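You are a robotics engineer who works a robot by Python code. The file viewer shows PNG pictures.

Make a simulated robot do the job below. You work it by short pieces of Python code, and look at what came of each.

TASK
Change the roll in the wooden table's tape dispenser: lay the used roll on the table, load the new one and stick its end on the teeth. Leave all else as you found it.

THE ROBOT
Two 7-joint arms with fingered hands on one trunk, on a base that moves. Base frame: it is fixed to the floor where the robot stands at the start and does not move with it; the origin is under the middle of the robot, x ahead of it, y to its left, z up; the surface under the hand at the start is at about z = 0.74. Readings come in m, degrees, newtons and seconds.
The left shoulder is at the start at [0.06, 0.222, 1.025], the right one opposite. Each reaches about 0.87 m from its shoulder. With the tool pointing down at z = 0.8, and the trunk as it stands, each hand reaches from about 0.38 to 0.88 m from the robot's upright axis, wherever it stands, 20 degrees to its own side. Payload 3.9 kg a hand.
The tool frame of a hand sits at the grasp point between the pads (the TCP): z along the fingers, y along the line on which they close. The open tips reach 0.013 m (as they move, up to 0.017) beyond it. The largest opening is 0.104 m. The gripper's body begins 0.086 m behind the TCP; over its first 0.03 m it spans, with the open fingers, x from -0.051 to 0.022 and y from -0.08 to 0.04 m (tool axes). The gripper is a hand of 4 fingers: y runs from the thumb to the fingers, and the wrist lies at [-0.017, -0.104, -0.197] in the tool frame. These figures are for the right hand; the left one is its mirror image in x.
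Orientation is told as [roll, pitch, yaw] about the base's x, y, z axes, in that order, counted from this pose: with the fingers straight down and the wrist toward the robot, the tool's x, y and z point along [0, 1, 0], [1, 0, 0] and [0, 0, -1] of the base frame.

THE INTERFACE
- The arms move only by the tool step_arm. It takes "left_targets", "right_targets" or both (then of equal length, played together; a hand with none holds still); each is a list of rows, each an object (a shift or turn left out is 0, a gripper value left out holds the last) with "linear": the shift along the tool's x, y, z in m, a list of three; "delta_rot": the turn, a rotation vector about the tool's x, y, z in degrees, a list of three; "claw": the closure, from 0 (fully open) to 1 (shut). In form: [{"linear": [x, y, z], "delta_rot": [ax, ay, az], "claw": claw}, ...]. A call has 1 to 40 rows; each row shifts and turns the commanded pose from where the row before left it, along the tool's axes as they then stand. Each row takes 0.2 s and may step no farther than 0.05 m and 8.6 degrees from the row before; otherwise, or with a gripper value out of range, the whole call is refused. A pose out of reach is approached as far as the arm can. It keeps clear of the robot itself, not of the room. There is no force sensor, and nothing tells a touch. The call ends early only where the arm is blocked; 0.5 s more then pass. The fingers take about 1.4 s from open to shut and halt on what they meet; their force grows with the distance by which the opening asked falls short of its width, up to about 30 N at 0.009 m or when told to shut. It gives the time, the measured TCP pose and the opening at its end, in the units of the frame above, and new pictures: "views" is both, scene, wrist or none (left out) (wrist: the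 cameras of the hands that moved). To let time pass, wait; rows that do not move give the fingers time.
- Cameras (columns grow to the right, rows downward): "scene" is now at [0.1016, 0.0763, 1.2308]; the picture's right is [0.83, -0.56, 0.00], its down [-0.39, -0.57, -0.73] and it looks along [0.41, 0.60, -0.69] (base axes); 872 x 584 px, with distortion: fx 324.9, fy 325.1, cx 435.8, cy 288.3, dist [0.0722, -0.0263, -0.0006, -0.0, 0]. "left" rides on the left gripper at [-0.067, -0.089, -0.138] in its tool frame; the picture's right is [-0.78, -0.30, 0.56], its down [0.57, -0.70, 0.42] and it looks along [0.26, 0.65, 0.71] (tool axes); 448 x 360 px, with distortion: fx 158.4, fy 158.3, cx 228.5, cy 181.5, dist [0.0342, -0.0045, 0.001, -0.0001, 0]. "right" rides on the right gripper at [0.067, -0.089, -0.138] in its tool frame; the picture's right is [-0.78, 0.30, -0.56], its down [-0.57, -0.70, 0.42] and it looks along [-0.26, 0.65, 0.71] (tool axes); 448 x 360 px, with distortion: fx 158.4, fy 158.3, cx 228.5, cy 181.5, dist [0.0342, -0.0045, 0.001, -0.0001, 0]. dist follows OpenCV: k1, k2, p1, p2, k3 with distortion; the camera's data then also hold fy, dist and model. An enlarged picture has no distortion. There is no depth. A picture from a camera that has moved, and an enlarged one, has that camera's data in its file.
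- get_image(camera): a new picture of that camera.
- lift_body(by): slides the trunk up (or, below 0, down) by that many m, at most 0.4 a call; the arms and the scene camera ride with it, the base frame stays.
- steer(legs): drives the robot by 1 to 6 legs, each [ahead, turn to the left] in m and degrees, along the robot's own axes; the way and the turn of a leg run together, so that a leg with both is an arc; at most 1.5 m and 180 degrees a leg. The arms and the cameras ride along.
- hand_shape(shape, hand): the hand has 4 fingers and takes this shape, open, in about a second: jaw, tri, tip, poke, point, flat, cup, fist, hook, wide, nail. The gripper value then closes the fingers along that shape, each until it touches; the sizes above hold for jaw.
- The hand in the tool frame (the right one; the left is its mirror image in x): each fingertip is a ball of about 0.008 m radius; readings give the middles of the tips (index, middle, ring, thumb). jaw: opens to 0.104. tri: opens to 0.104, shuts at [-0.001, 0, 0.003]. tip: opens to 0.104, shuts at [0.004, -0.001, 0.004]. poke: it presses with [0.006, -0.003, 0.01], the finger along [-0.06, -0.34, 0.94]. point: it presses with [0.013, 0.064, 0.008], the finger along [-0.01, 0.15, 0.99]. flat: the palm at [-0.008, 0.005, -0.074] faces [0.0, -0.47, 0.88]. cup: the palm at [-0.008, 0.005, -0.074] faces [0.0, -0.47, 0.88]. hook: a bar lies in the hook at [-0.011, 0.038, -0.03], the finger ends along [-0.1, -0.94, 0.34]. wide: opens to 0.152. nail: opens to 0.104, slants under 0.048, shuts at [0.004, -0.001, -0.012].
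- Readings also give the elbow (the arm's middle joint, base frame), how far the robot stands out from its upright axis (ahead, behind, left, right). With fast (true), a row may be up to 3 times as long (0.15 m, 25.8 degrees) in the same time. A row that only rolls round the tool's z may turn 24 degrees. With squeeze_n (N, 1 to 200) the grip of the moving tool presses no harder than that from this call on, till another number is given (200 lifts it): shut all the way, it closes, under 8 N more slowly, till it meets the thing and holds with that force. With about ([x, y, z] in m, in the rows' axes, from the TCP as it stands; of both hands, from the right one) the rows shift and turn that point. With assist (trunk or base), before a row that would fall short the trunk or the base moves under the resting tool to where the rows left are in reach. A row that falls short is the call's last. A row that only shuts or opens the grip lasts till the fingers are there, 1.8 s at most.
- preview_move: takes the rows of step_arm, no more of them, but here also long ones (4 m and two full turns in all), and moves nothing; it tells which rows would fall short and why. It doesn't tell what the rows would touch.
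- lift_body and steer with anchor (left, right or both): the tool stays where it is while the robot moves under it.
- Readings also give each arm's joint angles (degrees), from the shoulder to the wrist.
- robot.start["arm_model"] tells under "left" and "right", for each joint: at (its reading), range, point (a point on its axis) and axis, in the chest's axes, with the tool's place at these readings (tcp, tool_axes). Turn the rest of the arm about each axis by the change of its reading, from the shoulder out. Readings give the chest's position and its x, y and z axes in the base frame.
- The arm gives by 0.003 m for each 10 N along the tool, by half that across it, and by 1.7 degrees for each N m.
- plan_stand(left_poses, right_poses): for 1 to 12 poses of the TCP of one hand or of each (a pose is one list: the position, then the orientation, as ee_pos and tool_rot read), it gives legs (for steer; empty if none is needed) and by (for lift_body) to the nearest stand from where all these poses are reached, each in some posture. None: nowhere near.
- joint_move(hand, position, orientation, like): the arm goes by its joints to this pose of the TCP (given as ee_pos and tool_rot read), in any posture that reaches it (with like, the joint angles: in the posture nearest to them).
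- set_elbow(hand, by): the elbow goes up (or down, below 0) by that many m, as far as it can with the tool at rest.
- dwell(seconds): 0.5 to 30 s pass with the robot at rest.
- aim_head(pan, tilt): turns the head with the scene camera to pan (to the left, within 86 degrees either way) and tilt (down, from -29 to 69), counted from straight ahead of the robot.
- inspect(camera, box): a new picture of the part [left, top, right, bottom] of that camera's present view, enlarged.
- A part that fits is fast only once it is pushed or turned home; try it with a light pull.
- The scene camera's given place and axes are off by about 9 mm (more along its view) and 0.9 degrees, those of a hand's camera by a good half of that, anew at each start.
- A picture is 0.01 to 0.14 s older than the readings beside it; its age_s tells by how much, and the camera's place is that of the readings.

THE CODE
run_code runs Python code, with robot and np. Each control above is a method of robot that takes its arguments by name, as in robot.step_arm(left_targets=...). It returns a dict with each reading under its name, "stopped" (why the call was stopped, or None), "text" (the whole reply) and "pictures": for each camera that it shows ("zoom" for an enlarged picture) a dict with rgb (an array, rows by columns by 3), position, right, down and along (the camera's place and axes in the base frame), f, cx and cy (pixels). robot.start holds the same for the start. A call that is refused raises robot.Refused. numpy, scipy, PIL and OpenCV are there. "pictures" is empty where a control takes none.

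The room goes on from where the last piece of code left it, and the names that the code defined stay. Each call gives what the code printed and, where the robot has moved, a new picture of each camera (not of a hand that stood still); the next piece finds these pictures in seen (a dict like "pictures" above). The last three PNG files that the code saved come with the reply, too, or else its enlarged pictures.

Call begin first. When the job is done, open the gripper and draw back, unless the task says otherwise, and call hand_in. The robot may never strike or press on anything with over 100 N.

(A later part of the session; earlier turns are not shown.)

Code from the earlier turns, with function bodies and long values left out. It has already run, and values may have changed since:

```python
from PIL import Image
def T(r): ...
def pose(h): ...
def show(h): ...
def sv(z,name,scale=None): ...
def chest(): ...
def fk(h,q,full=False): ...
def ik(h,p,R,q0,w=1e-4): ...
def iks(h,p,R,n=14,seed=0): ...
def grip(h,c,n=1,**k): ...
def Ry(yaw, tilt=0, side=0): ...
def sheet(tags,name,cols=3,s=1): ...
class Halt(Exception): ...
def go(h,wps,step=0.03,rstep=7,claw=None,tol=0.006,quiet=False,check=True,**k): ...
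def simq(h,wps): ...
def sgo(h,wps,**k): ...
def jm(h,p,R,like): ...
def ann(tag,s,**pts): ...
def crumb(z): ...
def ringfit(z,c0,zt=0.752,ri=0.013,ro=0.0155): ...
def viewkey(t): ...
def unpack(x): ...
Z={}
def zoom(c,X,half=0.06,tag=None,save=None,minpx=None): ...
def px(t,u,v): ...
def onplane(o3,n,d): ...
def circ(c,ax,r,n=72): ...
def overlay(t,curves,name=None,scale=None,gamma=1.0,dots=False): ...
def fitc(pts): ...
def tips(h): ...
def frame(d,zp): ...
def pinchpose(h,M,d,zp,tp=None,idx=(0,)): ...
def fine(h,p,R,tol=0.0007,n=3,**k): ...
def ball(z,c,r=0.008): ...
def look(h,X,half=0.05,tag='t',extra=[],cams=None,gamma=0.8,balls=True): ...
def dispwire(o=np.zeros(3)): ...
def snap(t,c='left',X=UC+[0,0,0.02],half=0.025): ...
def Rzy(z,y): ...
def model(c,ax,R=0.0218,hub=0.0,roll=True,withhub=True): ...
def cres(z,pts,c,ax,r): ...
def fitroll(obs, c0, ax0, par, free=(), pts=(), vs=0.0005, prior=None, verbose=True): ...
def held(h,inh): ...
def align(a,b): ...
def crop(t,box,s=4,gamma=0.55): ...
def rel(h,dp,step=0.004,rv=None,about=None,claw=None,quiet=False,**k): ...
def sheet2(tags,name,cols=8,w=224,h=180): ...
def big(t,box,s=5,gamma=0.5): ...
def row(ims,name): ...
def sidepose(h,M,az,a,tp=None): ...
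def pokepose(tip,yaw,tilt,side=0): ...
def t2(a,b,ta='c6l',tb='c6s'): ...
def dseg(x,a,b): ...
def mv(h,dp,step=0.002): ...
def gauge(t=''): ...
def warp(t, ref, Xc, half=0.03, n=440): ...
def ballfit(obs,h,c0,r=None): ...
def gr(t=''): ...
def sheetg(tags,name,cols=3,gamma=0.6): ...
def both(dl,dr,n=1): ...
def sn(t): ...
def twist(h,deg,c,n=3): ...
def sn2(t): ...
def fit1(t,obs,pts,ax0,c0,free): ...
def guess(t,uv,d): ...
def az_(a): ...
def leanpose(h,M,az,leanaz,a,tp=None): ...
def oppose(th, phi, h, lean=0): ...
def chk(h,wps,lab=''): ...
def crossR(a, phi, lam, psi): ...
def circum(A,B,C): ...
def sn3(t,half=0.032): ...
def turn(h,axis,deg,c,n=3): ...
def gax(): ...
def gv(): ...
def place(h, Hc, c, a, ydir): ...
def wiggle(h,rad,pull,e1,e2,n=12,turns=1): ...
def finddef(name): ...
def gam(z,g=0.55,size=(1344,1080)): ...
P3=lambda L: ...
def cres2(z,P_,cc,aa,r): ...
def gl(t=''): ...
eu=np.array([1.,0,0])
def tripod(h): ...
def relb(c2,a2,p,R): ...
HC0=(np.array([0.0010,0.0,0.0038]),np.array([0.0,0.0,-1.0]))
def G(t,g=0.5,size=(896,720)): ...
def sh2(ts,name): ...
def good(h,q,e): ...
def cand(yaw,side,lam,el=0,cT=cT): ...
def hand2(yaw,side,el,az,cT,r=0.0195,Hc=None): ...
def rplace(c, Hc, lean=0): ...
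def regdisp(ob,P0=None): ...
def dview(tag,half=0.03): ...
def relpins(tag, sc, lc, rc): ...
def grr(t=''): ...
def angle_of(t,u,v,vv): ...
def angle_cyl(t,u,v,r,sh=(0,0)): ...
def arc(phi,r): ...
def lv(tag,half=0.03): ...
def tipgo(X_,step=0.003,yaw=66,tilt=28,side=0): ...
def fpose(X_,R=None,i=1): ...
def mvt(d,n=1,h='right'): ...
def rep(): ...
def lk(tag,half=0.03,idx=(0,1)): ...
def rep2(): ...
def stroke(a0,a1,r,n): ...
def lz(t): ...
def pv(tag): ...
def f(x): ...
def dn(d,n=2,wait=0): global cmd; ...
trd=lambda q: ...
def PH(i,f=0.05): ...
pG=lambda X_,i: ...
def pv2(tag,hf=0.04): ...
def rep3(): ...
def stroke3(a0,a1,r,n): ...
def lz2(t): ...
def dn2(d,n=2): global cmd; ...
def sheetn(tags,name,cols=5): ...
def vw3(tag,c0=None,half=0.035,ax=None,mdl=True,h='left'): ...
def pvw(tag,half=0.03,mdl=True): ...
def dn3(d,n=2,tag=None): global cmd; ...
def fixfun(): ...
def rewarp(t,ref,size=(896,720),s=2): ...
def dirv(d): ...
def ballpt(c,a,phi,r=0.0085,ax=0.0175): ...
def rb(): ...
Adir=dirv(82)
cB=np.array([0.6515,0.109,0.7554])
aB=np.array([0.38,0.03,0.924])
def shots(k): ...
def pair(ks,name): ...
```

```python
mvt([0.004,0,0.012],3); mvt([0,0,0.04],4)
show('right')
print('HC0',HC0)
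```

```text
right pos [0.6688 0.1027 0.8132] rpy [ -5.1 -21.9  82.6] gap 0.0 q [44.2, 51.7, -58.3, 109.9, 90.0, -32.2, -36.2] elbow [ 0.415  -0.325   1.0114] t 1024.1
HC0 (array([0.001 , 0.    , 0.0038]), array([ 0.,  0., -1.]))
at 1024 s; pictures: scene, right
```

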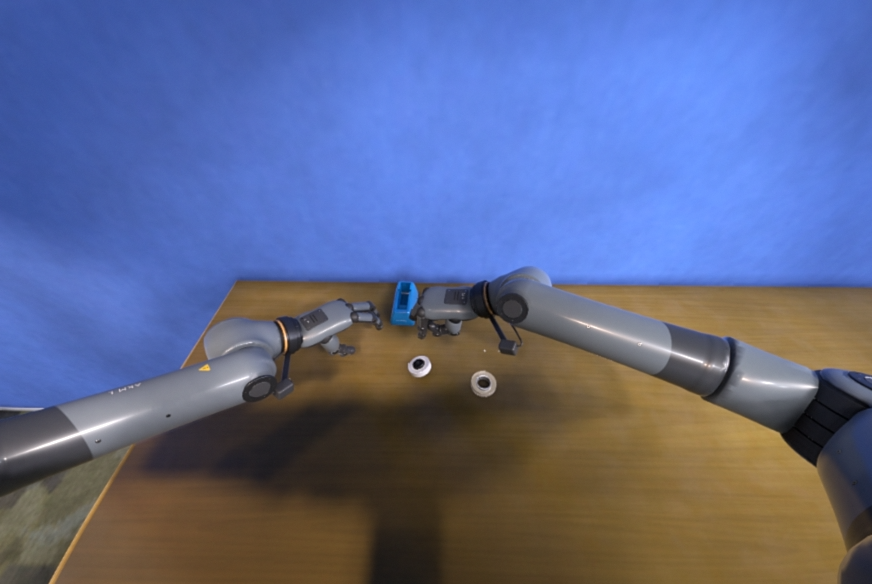

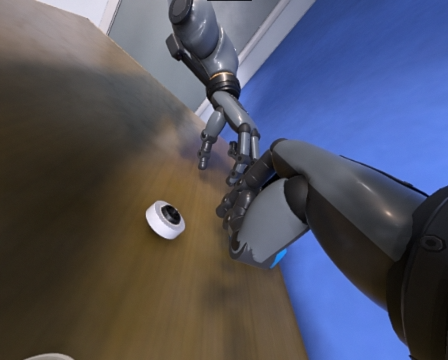

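```python
print(len(Z))
out=[]
for k,z in Z.items():
    if 'R' in z and isinstance(z['R'],tuple):
        p=z['R'][0]; pl=z['L'][0]
        out.append('%s:%s R%s L%s'%(k,z.get('cam','?')[0],np.round(p*1e3).astype(int).tolist(),np.round(pl*1e3).astype(int).tolist()))
sel=[o for o,(k,z) in zip(out,[(k,z) for k,z in Z.items() if 'R' in z and isinstance(z['R'],tuple)]) if z['R'][0][2]<0.80 and z['R'][0][1]<0.06]
print(len(sel)); print('\n'.join(sel[:120]))
```

```text
657
166
r_d_6:r R[678, 42, 800] L[558, 440, 950]
r_r_6:r R[678, 42, 800] L[558, 440, 950]
r_c_6:r R[678, 42, 800] L[558, 440, 950]
r_d_8:r R[600, -58, 788] L[561, 440, 949]
r_r_8:r R[600, -58, 788] L[561, 440, 949]
r_c_8:r R[600, -58, 788] L[561, 440, 949]
r_d_9:r R[603, -59, 790] L[560, 439, 950]
r_r_9:r R[603, -59, 790] L[560, 439, 950]
r_c_9:r R[603, -59, 790] L[560, 439, 950]
r_d_10:r R[604, -56, 790] L[559, 441, 950]
r_r_10:r R[604, -56, 790] L[559, 441, 950]
r_c_10:r R[604, -56, 790] L[559, 441, 950]
v1s:s R[701, -19, 776] L[647, 173, 907]
w0_r:r R[645, 39, 783] L[681, 152, 785]
w0_l:l R[645, 39, 783] L[681, 152, 785]
w0_s:s R[645, 39, 783] L[681, 152, 785]
w1_r:r R[645, 34, 770] L[681, 152, 785]
w1_l:l R[645, 34, 770] L[681, 152, 785]
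w2_r:r R[647, 24, 774] L[700, 140, 784]
w2_l:l R[647, 24, 774] L[700, 140, 784]
w2_s:s R[647, 24, 774] L[700, 140, 784]
w3_r:r R[647, 24, 771] L[700, 140, 785]
w3_l:l R[647, 24, 771] L[700, 140, 785]
w3_s:s R[647, 24, 771] L[700, 140, 785]
e0:l R[569, 9, 784] L[618, 160, 790]
e1:l R[569, 9, 783] L[618, 160, 790]
e2:l R[568, 9, 781] L[618, 160, 790]
e3:l R[569, 9, 783] L[618, 160, 790]
e4:l R[569, 9, 783] L[618, 160, 790]
e5:l R[569, 9, 783] L[618, 160, 790]
e6:l R[569, 10, 781] L[620, 159, 790]
e7:l R[569, 10, 781] L[620, 159, 790]
w4_r:r R[647, 21, 767] L[700, 140, 784]
w4_l:l R[647, 21, 767] L[700, 140, 784]
w4_s:s R[647, 21, 767] L[700, 140, 784]
w5_r:r R[636, 32, 773] L[700, 140, 784]
w5_l:l R[636, 32, 773] L[700, 140, 784]
w6_r:r R[645, 23, 773] L[700, 140, 784]
w6_l:l R[645, 23, 773] L[700, 140, 784]
w6_s:s R[645, 23, 773] L[700, 140, 784]
e8:l R[646, 26, 770] L[699, 140, 786]
y1r:r R[644, 21, 800] L[701, 141, 783]
w7_r:r R[643, 27, 761] L[680, 189, 802]
w7_l:l R[643, 27, 761] L[680, 189, 802]
a0_r:r R[610, 15, 797] L[679, 188, 802]
a0_l:l R[610, 15, 797] L[679, 188, 802]
a0_s:s R[610, 15, 797] L[679, 188, 802]
a1_r:r R[564, 14, 780] L[618, 160, 790]
a1_l:l R[564, 14, 780] L[618, 160, 790]
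a1_s:s R[564, 14, 780] L[618, 160, 790]
a2_r:r R[564, 15, 778] L[618, 160, 790]
a2_l:l R[564, 15, 778] L[618, 160, 790]
a2_s:s R[564, 15, 778] L[618, 160, 790]
b0:l R[565, 14, 772] L[618, 160, 790]
b1:l R[564, 14, 769] L[618, 160, 790]
a3_r:r R[564, 14, 769] L[618, 160, 790]
a3_l:l R[564, 14, 769] L[618, 160, 790]
a3_s:s R[564, 14, 769] L[618, 160, 790]
a4_r:r R[563, 13, 765] L[618, 160, 790]
a4_l:l R[563, 13, 765] L[618, 160, 790]
a4_s:s R[563, 13, 765] L[618, 160, 790]
a6_r:r R[570, 6, 787] L[618, 160, 790]
a6_l:l R[570, 6, 787] L[618, 160, 790]
a6_s:s R[570, 6, 787] L[618, 160, 790]
a7l:l R[569, 8, 793] L[620, 160, 790]
a7r:r R[569, 8, 793] L[620, 160, 790]
c5_l:l R[627, 0, 795] L[642, 61, 766]
c5_r:r R[627, 0, 795] L[642, 61, 766]
c5_s:s R[627, 0, 795] L[642, 61, 766]
c6s:s R[626, -3, 795] L[641, 60, 762]
c6r:r R[626, -3, 795] L[641, 60, 762]
c7l:l R[644, 55, 788] L[641, 59, 762]
c7r:r R[644, 55, 788] L[641, 59, 762]
c7s:s R[644, 55, 788] L[641, 59, 762]
d0:r R[644, 55, 783] L[641, 59, 762]
d1:r R[644, 53, 779] L[641, 61, 764]
d2:r R[644, 54, 779] L[640, 59, 765]
d3:r R[644, 55, 780] L[640, 59, 765]
d4:r R[644, 55, 781] L[639, 60, 766]
d5:r R[644, 55, 779] L[639, 60, 766]
c8l:l R[644, 55, 779] L[639, 60, 766]
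c8r:r R[644, 55, 779] L[639, 60, 766]
c8s:s R[644, 55, 779] L[639, 60, 766]
c9r:r R[646, 56, 788] L[642, 62, 764]
f0l:l R[638, 40, 792] L[641, 61, 762]
f0r:r R[638, 40, 792] L[641, 61, 762]
f0s:s R[638, 40, 792] L[641, 61, 762]
f1l:l R[644, 52, 787] L[641, 62, 762]
f1r:r R[644, 52, 787] L[641, 62, 762]
g5l:l R[644, 52, 782] L[641, 62, 763]
g6l:l R[644, 52, 786] L[641, 61, 763]
g7l:l R[644, 52, 786] L[643, 60, 760]
g7r:r R[644, 52, 786] L[643, 60, 760]
h0r:r R[645, 53, 781] L[643, 60, 760]
h0l:l R[645, 53, 781] L[643, 60, 760]
h1r:r R[644, 52, 781] L[643, 60, 761]
h1l:l R[644, 52, 781] L[643, 60, 761]
h2r:r R[645, 51, 780] L[642, 61, 762]
h2l:l R[645, 51, 780] L[642, 61, 762]
h3r:r R[645, 51, 780] L[642, 61, 762]
h3l:l R[645, 51, 780] L[642, 61, 762]
i0r:r R[645, 50, 780] L[642, 61, 762]
i0l:l R[645, 50, 780] L[642, 61, 762]
i1r:r R[645, 49, 780] L[641, 60, 762]
i1l:l R[645, 49, 780] L[641, 60, 762]
i2r:r R[646, 49, 780] L[642, 60, 762]
i2l:l R[646, 49, 780] L[642, 60, 762]
i3r:r R[645, 48, 780] L[641, 61, 764]
i3l:l R[645, 48, 780] L[641, 61, 764]
j0r:r R[645, 48, 781] L[641, 59, 765]
j0l:l R[645, 48, 781] L[641, 59, 765]
j1r:r R[645, 49, 781] L[641, 59, 765]
j1l:l R[645, 49, 781] L[641, 59, 765]
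j2r:r R[645, 49, 781] L[641, 60, 764]
j2l:l R[645, 49, 781] L[641, 60, 764]
j3r:r R[644, 50, 780] L[642, 59, 777]
j3l:l R[644, 50, 780] L[642, 59, 777]
k0l:l R[637, 31, 790] L[643, 61, 771]
k0r:r R[637, 31, 790] L[643, 61, 771]
k0s:s R[637, 31, 790] L[643, 61, 771]
at 1024 s; pictures: none, as the robot has not moved
```

```python
sheetn(['w0_l','w1_l','w2_l','w3_l','w4_l','w5_l','w6_l','e8'],'a.png',cols=4)
sheetn(['a1_l','a2_l','b0','b1','a3_l','a4_l','a6_l','e0','e3','e5','e7','a7l'],'b.png',cols=4)
sheetn(['c5_s','c7r','d0','d2','d5','c8l','f1r','h1r','h3r','i3r','j2r','k0r'],'c.png',cols=4)
```

```text
at 1024 s; pictures: a.png, b.png, c.png
```

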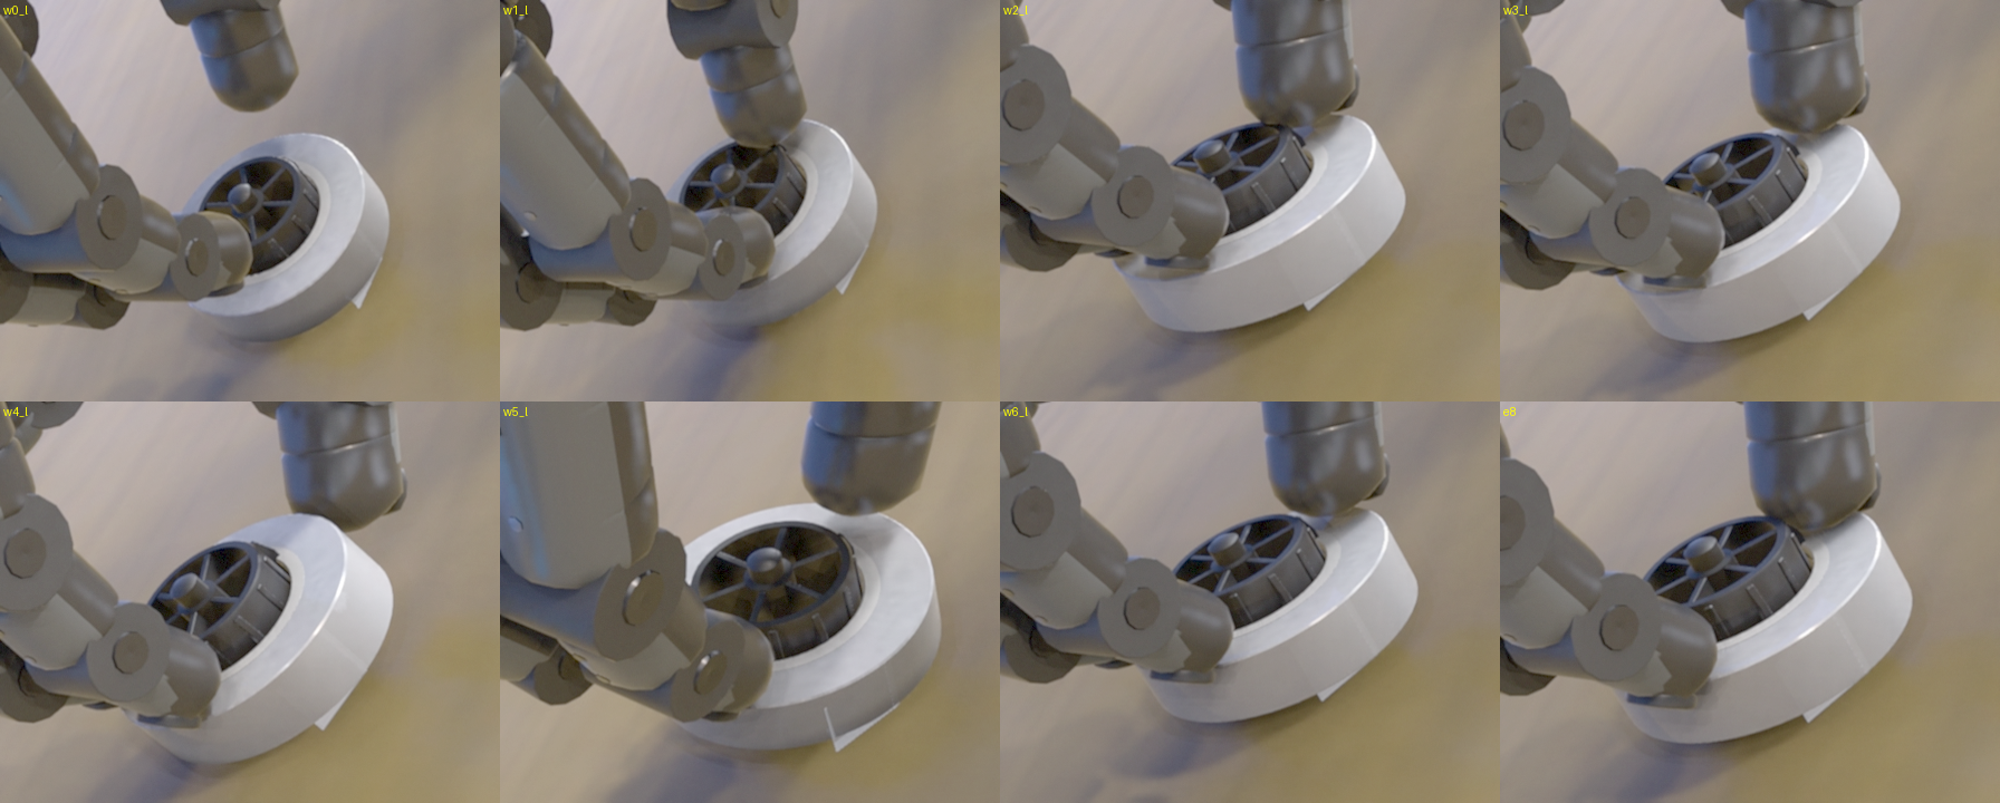

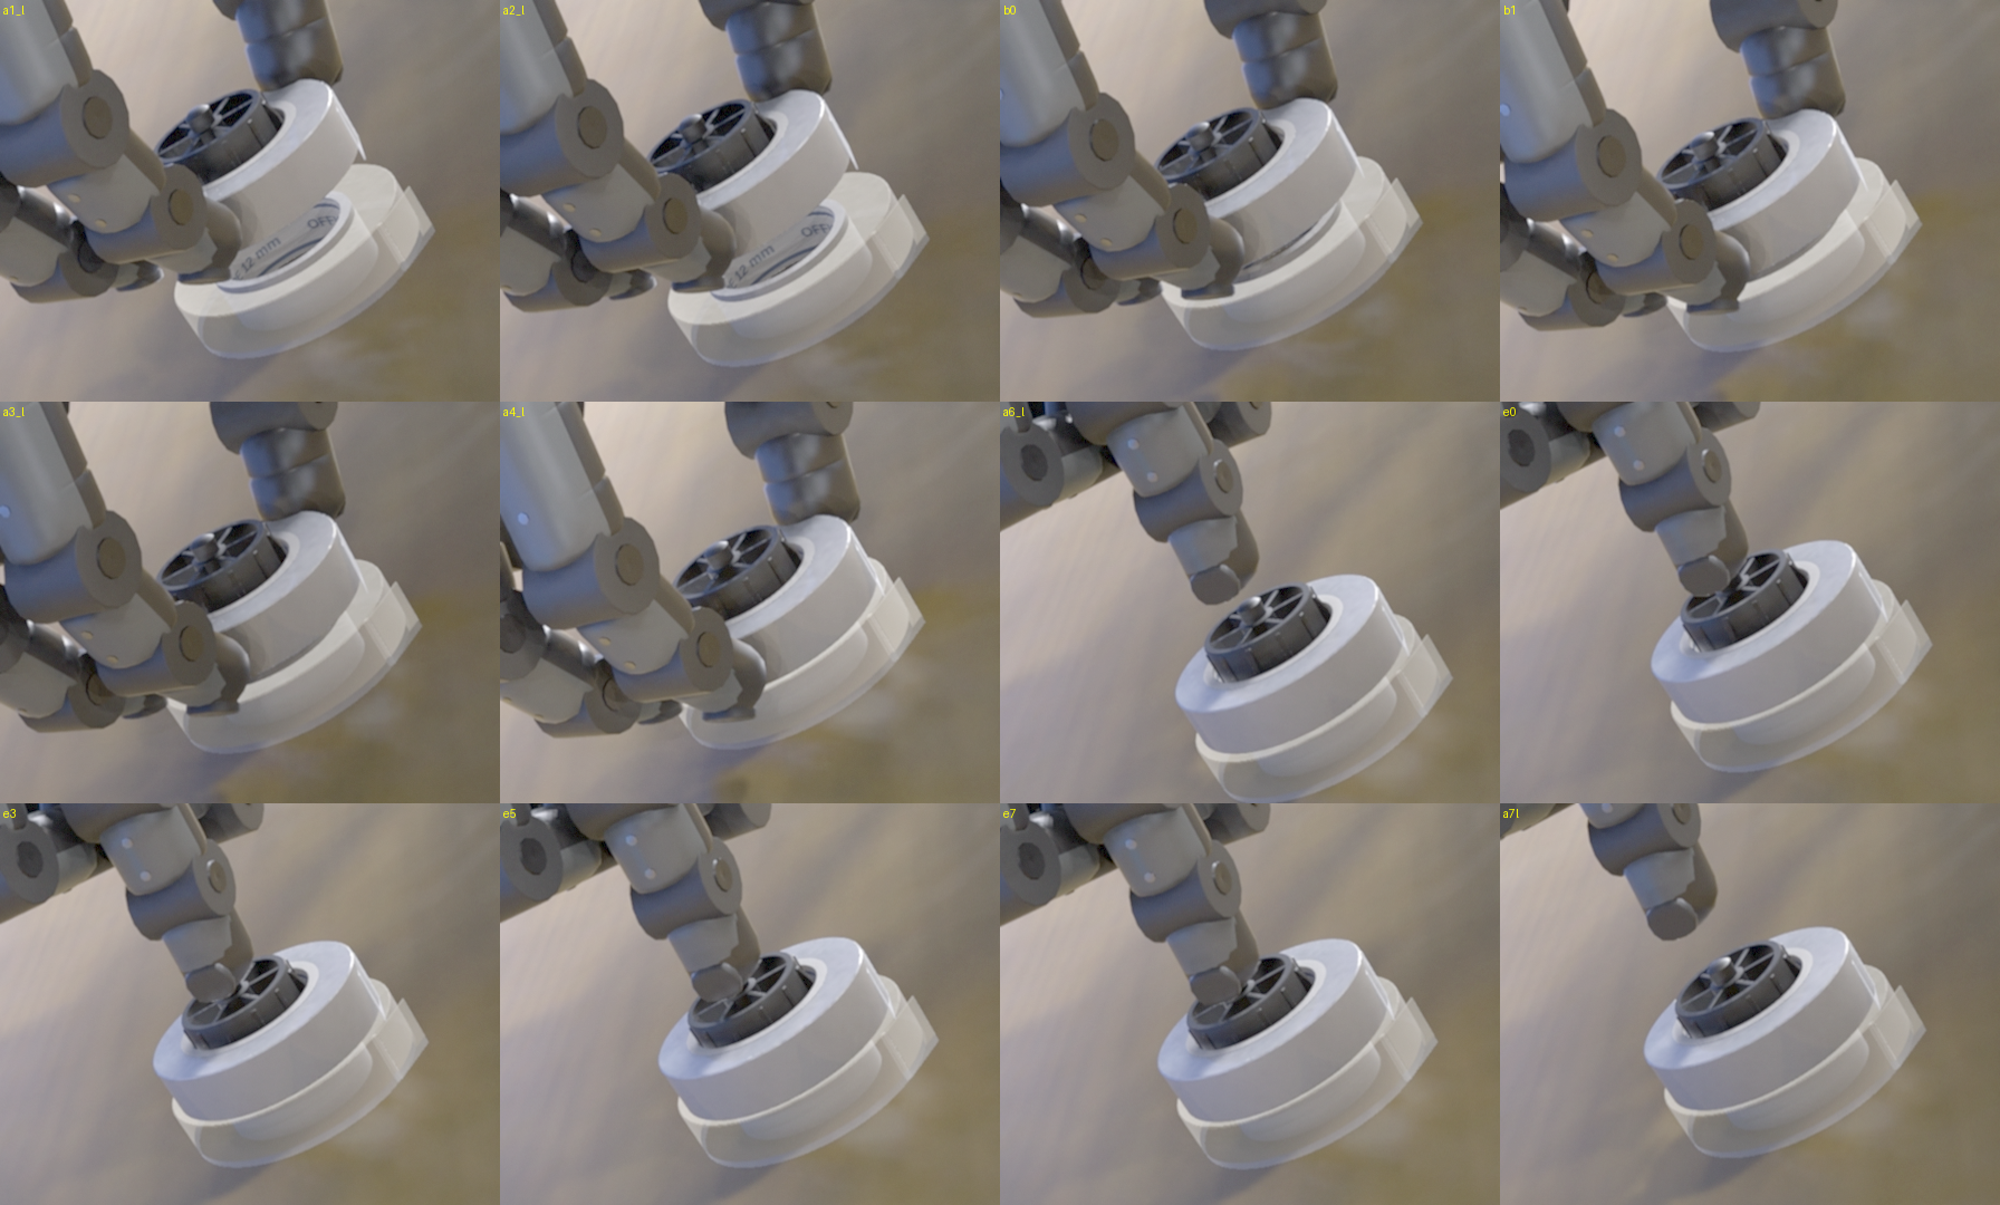

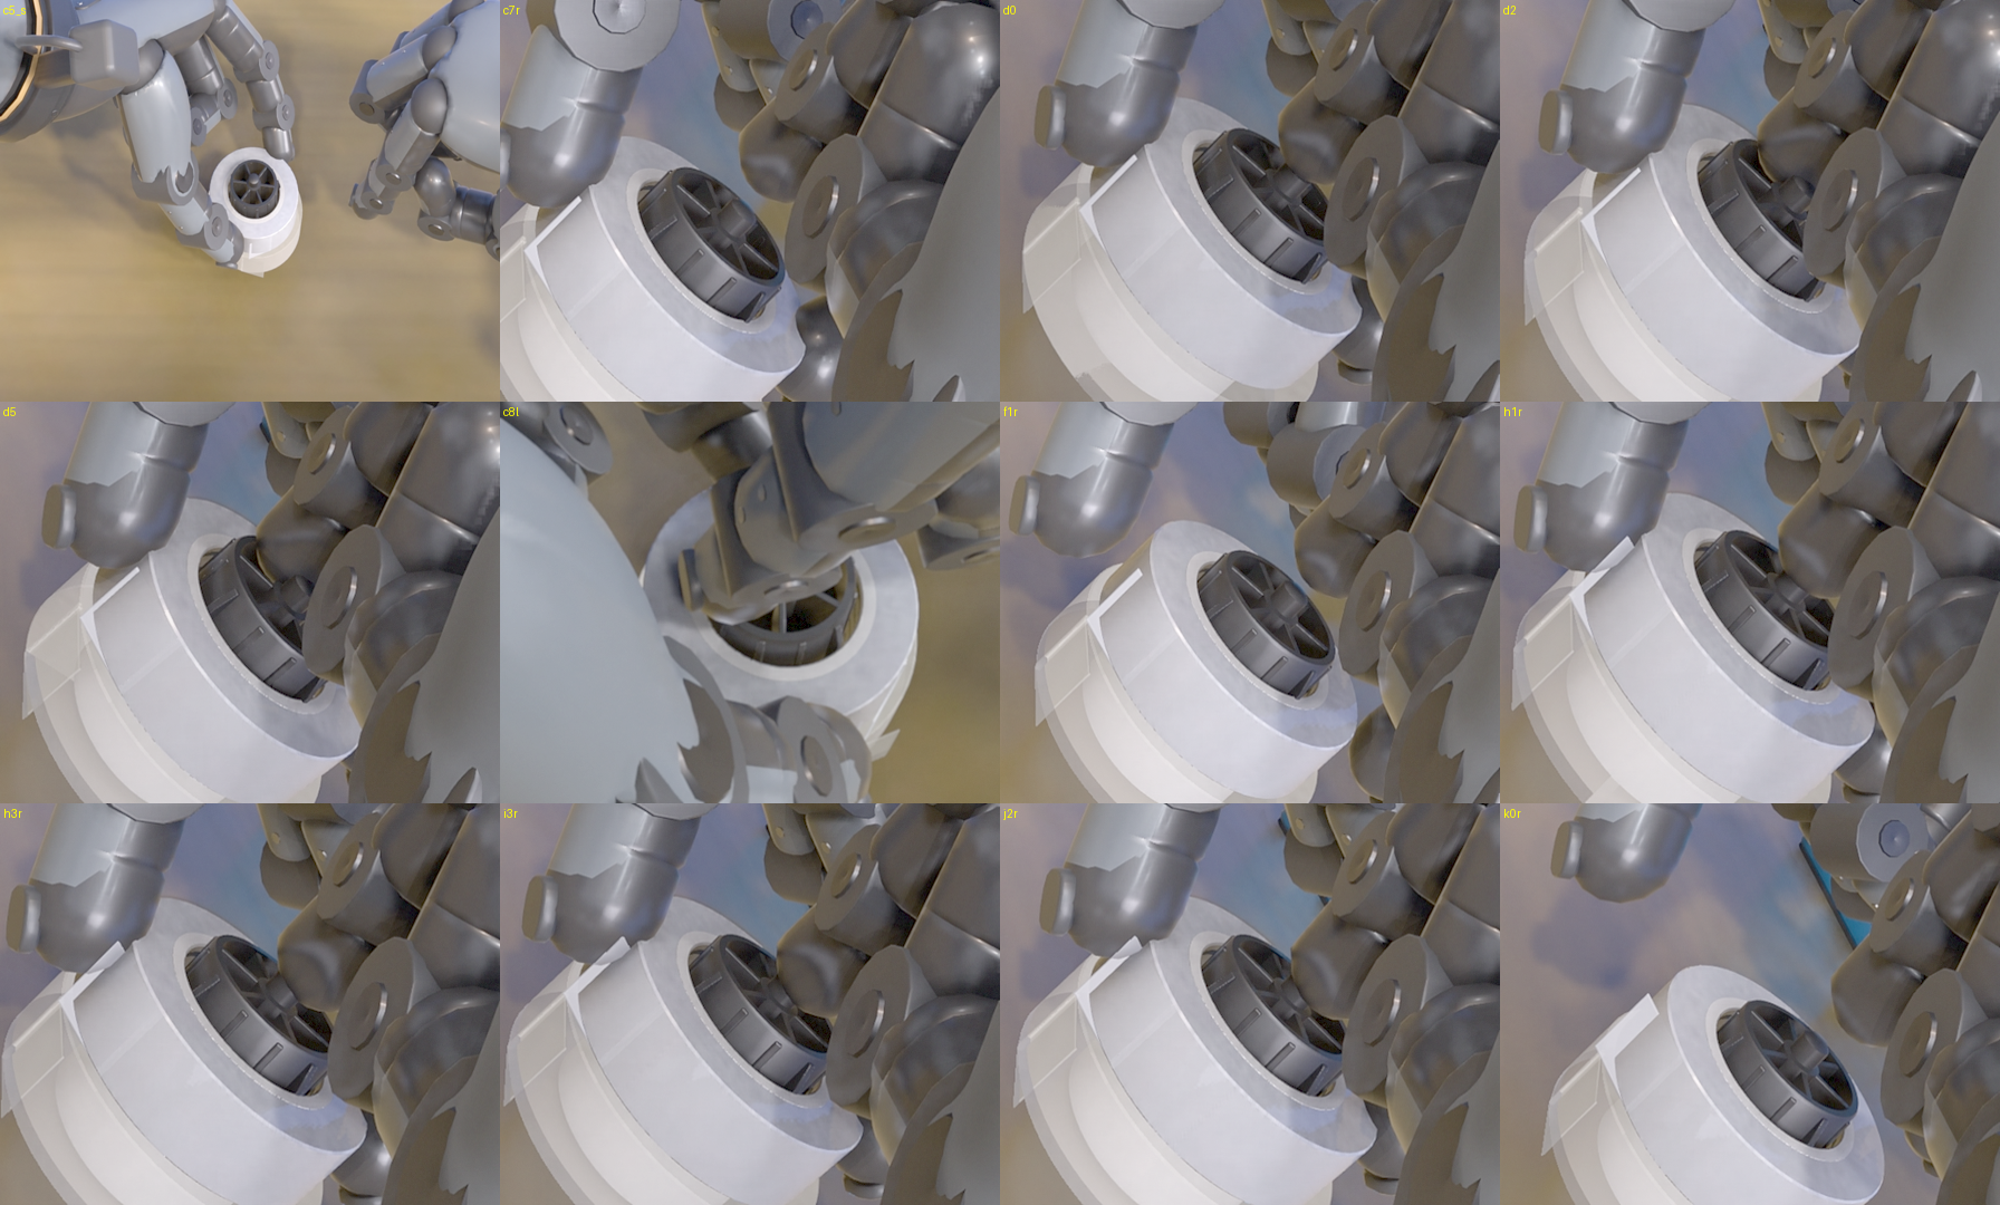

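```python
ks=list(Z.keys())
print(' '.join('%d:%s'%(i,k) for i,k in enumerate(ks) if i<470))
```

```text
0:s_d0 1:s_r0 2:r_d0 3:r_d1 4:r_d_0 5:r_r_0 6:r_c_0 7:r_d_1 8:r_d_2 9:r_d_3 10:r_d_4 11:r_d_5 12:r_c_5 13:r_d_6 14:r_r_6 15:r_c_6 16:r_d_7 17:r_r_7 18:r_c_7 19:r_d_8 20:r_r_8 21:r_c_8 22:r_d_9 23:r_r_9 24:r_c_9 25:r_d_10 26:r_r_10 27:r_c_10 28:r_d_11 29:r_r_11 30:r_c_11 31:r_d_12 32:r_r_12 33:r_c_12 34:r_d_13 35:r_r_13 36:r_c_13 37:r_d_14 38:r_r_14 39:r_c_14 40:r_d_15 41:r_r_15 42:r_c_15 43:l_d_0 44:l_r_0 45:l_c_0 46:l_d_1 47:l_r_1 48:l_c_1 49:l_d_2 50:l_r_2 51:l_c_2 52:l_d_3 53:l_d_4 54:l_r_4 55:l_c_4 56:l_d_5 57:l_r_5 58:l_c_5 59:l_d_6 60:l_r_6 61:l_c_6 62:l_r_7 63:l_c_7 64:l_d_8 65:l_r_8 66:l_c_8 67:s_d_0 68:s_r_0 69:s_c_0 70:s_d_1 71:s_r_1 72:s_c_1 73:s_d_2 74:s_r_2 75:s_c_2 76:s_d_3 77:s_r_3 78:s_c_3 79:s_wall 80:s_full 81:t_l 82:t_s 83:t_r 84:g0_r 85:g0_l 86:g0_s 87:k0 88:k1 89:k2 90:k3 91:k4 92:k5 93:u1l 94:u1s 95:u1r 96:h1_l 97:h1_r 98:h1_s 99:h2_l 100:h2_r 101:h2_s 102:h3_l 103:h3_r 104:h3_s 105:h4_l 106:h4_r 107:h4_s 108:p0_l 109:p0_r 110:p0_s 111:p1_l 112:p1_r 113:p1_s 114:q0 115:q0s 116:q1 117:q1s 118:q2 119:q2s 120:q3 121:q3s 122:q4 123:q4s 124:q5 125:q5s 126:v1r 127:v1s 128:w0_r 129:w0_l 130:w0_s 131:w1_r 132:w1_l 133:w2_r 134:w2_l 135:w2_s 136:w3_r 137:w3_l 138:w3_s 139:e0 140:e1 141:e2 142:e3 143:e4 144:e5 145:e6 146:e7 147:w4_r 148:w4_l 149:w4_s 150:y0r 151:y0l 152:y0s 153:w5_r 154:w5_l 155:w6_r 156:w6_l 157:w6_s 158:e8 159:y1r 160:y1l 161:y1s 162:w7_r 163:w7_l 164:a0_r 165:a0_l 166:a0_s 167:a1_r 168:a1_l 169:a1_s 170:a2_r 171:a2_l 172:a2_s 173:b0 174:b1 175:a3_r 176:a3_l 177:a3_s 178:a4_r 179:a4_l 180:a4_s 181:a5_r 182:a5_l 183:a5_s 184:a6_r 185:a6_l 186:a6_s 187:a7l 188:a7r 189:a8l 190:a8r 191:a8s 192:b0_l 193:b0_s 194:b1l 195:b1r 196:b1s 197:c0_l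 198:c0_r 199:c0_s 200:c1_l 201:c1_r 202:c1_s 203:c2r 204:c2l 205:c3r 206:c3l 207:c4_l 208:c4_r 209:c4_s 210:c5_l 211:c5_r 212:c5_s 213:c6l 214:c6s 215:c6r 216:c7l 217:c7r 218:c7s 219:d0 220:d1 221:d2 222:d3 223:d4 224:d5 225:c8l 226:c8r 227:c8s 228:c9r 229:f0l 230:f0r 231:f0s 232:f1l 233:f1r 234:g0 235:g1 236:g2 237:g3 238:g4 239:g5 240:g5l 241:g6l 242:g7l 243:g7r 244:h0r 245:h0l 246:h1r 247:h1l 248:h2r 249:h2l 250:h3r 251:h3l 252:i0r 253:i0l 254:i1r 255:i1l 256:i2r 257:i2l 258:i3r 259:i3l 260:j0r 261:j0l 262:j1r 263:j1l 264:j2r 265:j2l 266:j3r 267:j3l 268:k0l 269:k0r 270:k0s 271:k1l 272:k1r 273:k1s 274:k2l 275:k2s 276:l0r 277:l0l 278:l1r 279:l1l 280:l2r 281:l2l 282:l3r 283:l3l 284:l3s 285:m0r 286:m0l 287:m1r 288:m1l 289:m2r 290:m2l 291:m3s 292:n0l 293:n0s 294:n1l 295:n1r 296:n1s 297:o0r 298:o0l 299:o1r 300:o1l 301:o2r 302:o2l 303:o3r 304:o3l 305:p1r 306:p1l 307:p2r 308:p2l 309:p3r 310:p3l 311:r0s 312:r1_r 313:r1_l 314:r1_s 315:r2_r 316:r2_l 317:r3_r 318:r3_l 319:s0r 320:s1r 321:s2r 322:s3r 323:t0r 324:t1r 325:t2r 326:t3r 327:t3l 328:u0r 329:u0l 330:v2l 331:v2r 332:v2s 333:v3_r 334:v3_l 335:v4_r 336:v4_l 337:v5r 338:v6l 339:v6r 340:v6s 341:v7_r 342:v7_l 343:v7_s 344:v8_r 345:v8_l 346:v8_s 347:w8r 348:w8l 349:w90r 350:w90l 351:w91r 352:w91l 353:w92r 354:w92l 355:x0r 356:x0l 357:x1r 358:x1l 359:x2r 360:x2l 361:y3r 362:y3l 363:y4r 364:y4l 365:y5r 366:y5l 367:y6r 368:y6l 369:z0r 370:z0l 371:z1r 372:z1l 373:z2r 374:z2l 375:z3r 376:z3l 377:A0r 378:A0l 379:A1r 380:A1l 381:A2r 382:A2l 383:A2s 384:A3r 385:A4r 386:A4s 387:A5l 388:A5r 389:A5s 390:A6_r 391:A6_s 392:A7r 393:A7l 394:A8r 395:A8l 396:A9r 397:A9l 398:B0r 399:B0l 400:B1r 401:B1l 402:p0r 403:p0l 404:p0s 405:t0l 406:t1l 407:t2l 408:t4r 409:t4l 410:t5r 411:t5l 412:s1 413:s1l 414:s2 415:s2l 416:u0_l 417:u0_r 418:u0_s 419:u2r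 420:u2l 421:u3r 422:u3l 423:u4r 424:u4l 425:u5r 426:u5l 427:u6r 428:u6l 429:u7l 430:u7r 431:v1l 432:w1r 433:w1l 434:w3r 435:w3l 436:w4l 437:w4s 438:x1s 439:z0s 440:z1s 441:z2s 442:z3s 443:s3s 444:s3l 445:c0l 446:c0r 447:c1r 448:c1l 449:c4l 450:c4r 451:d0r 452:d0l 453:d1r 454:d1l 455:d2r 456:d2l 457:s4r 458:s4l 459:c5l 460:c5r 461:q6 462:q7 463:e0_r 464:e0_l 465:e0_s 466:e1_r 467:e1_l 468:e2r 469:e2l
at 1024 s; pictures: none, as the robot has not moved
```

```python
sheetn(ks[81:101],'a.png',cols=5)
sheetn(ks[101:128]+['y0r','y0l','y0s'],'b.png',cols=6)
sheetn(['y1r','y1l','y1s','a8l','a8r','a8s','b0_l','b1l','b1r','b1s','k1l','k1r','k1s','k2l','k2s','n0l','n1l','n1r','v2l','v2r'],'c.png',cols=5)
```

```text
at 1024 s; pictures: a.png, b.png, c.png
```

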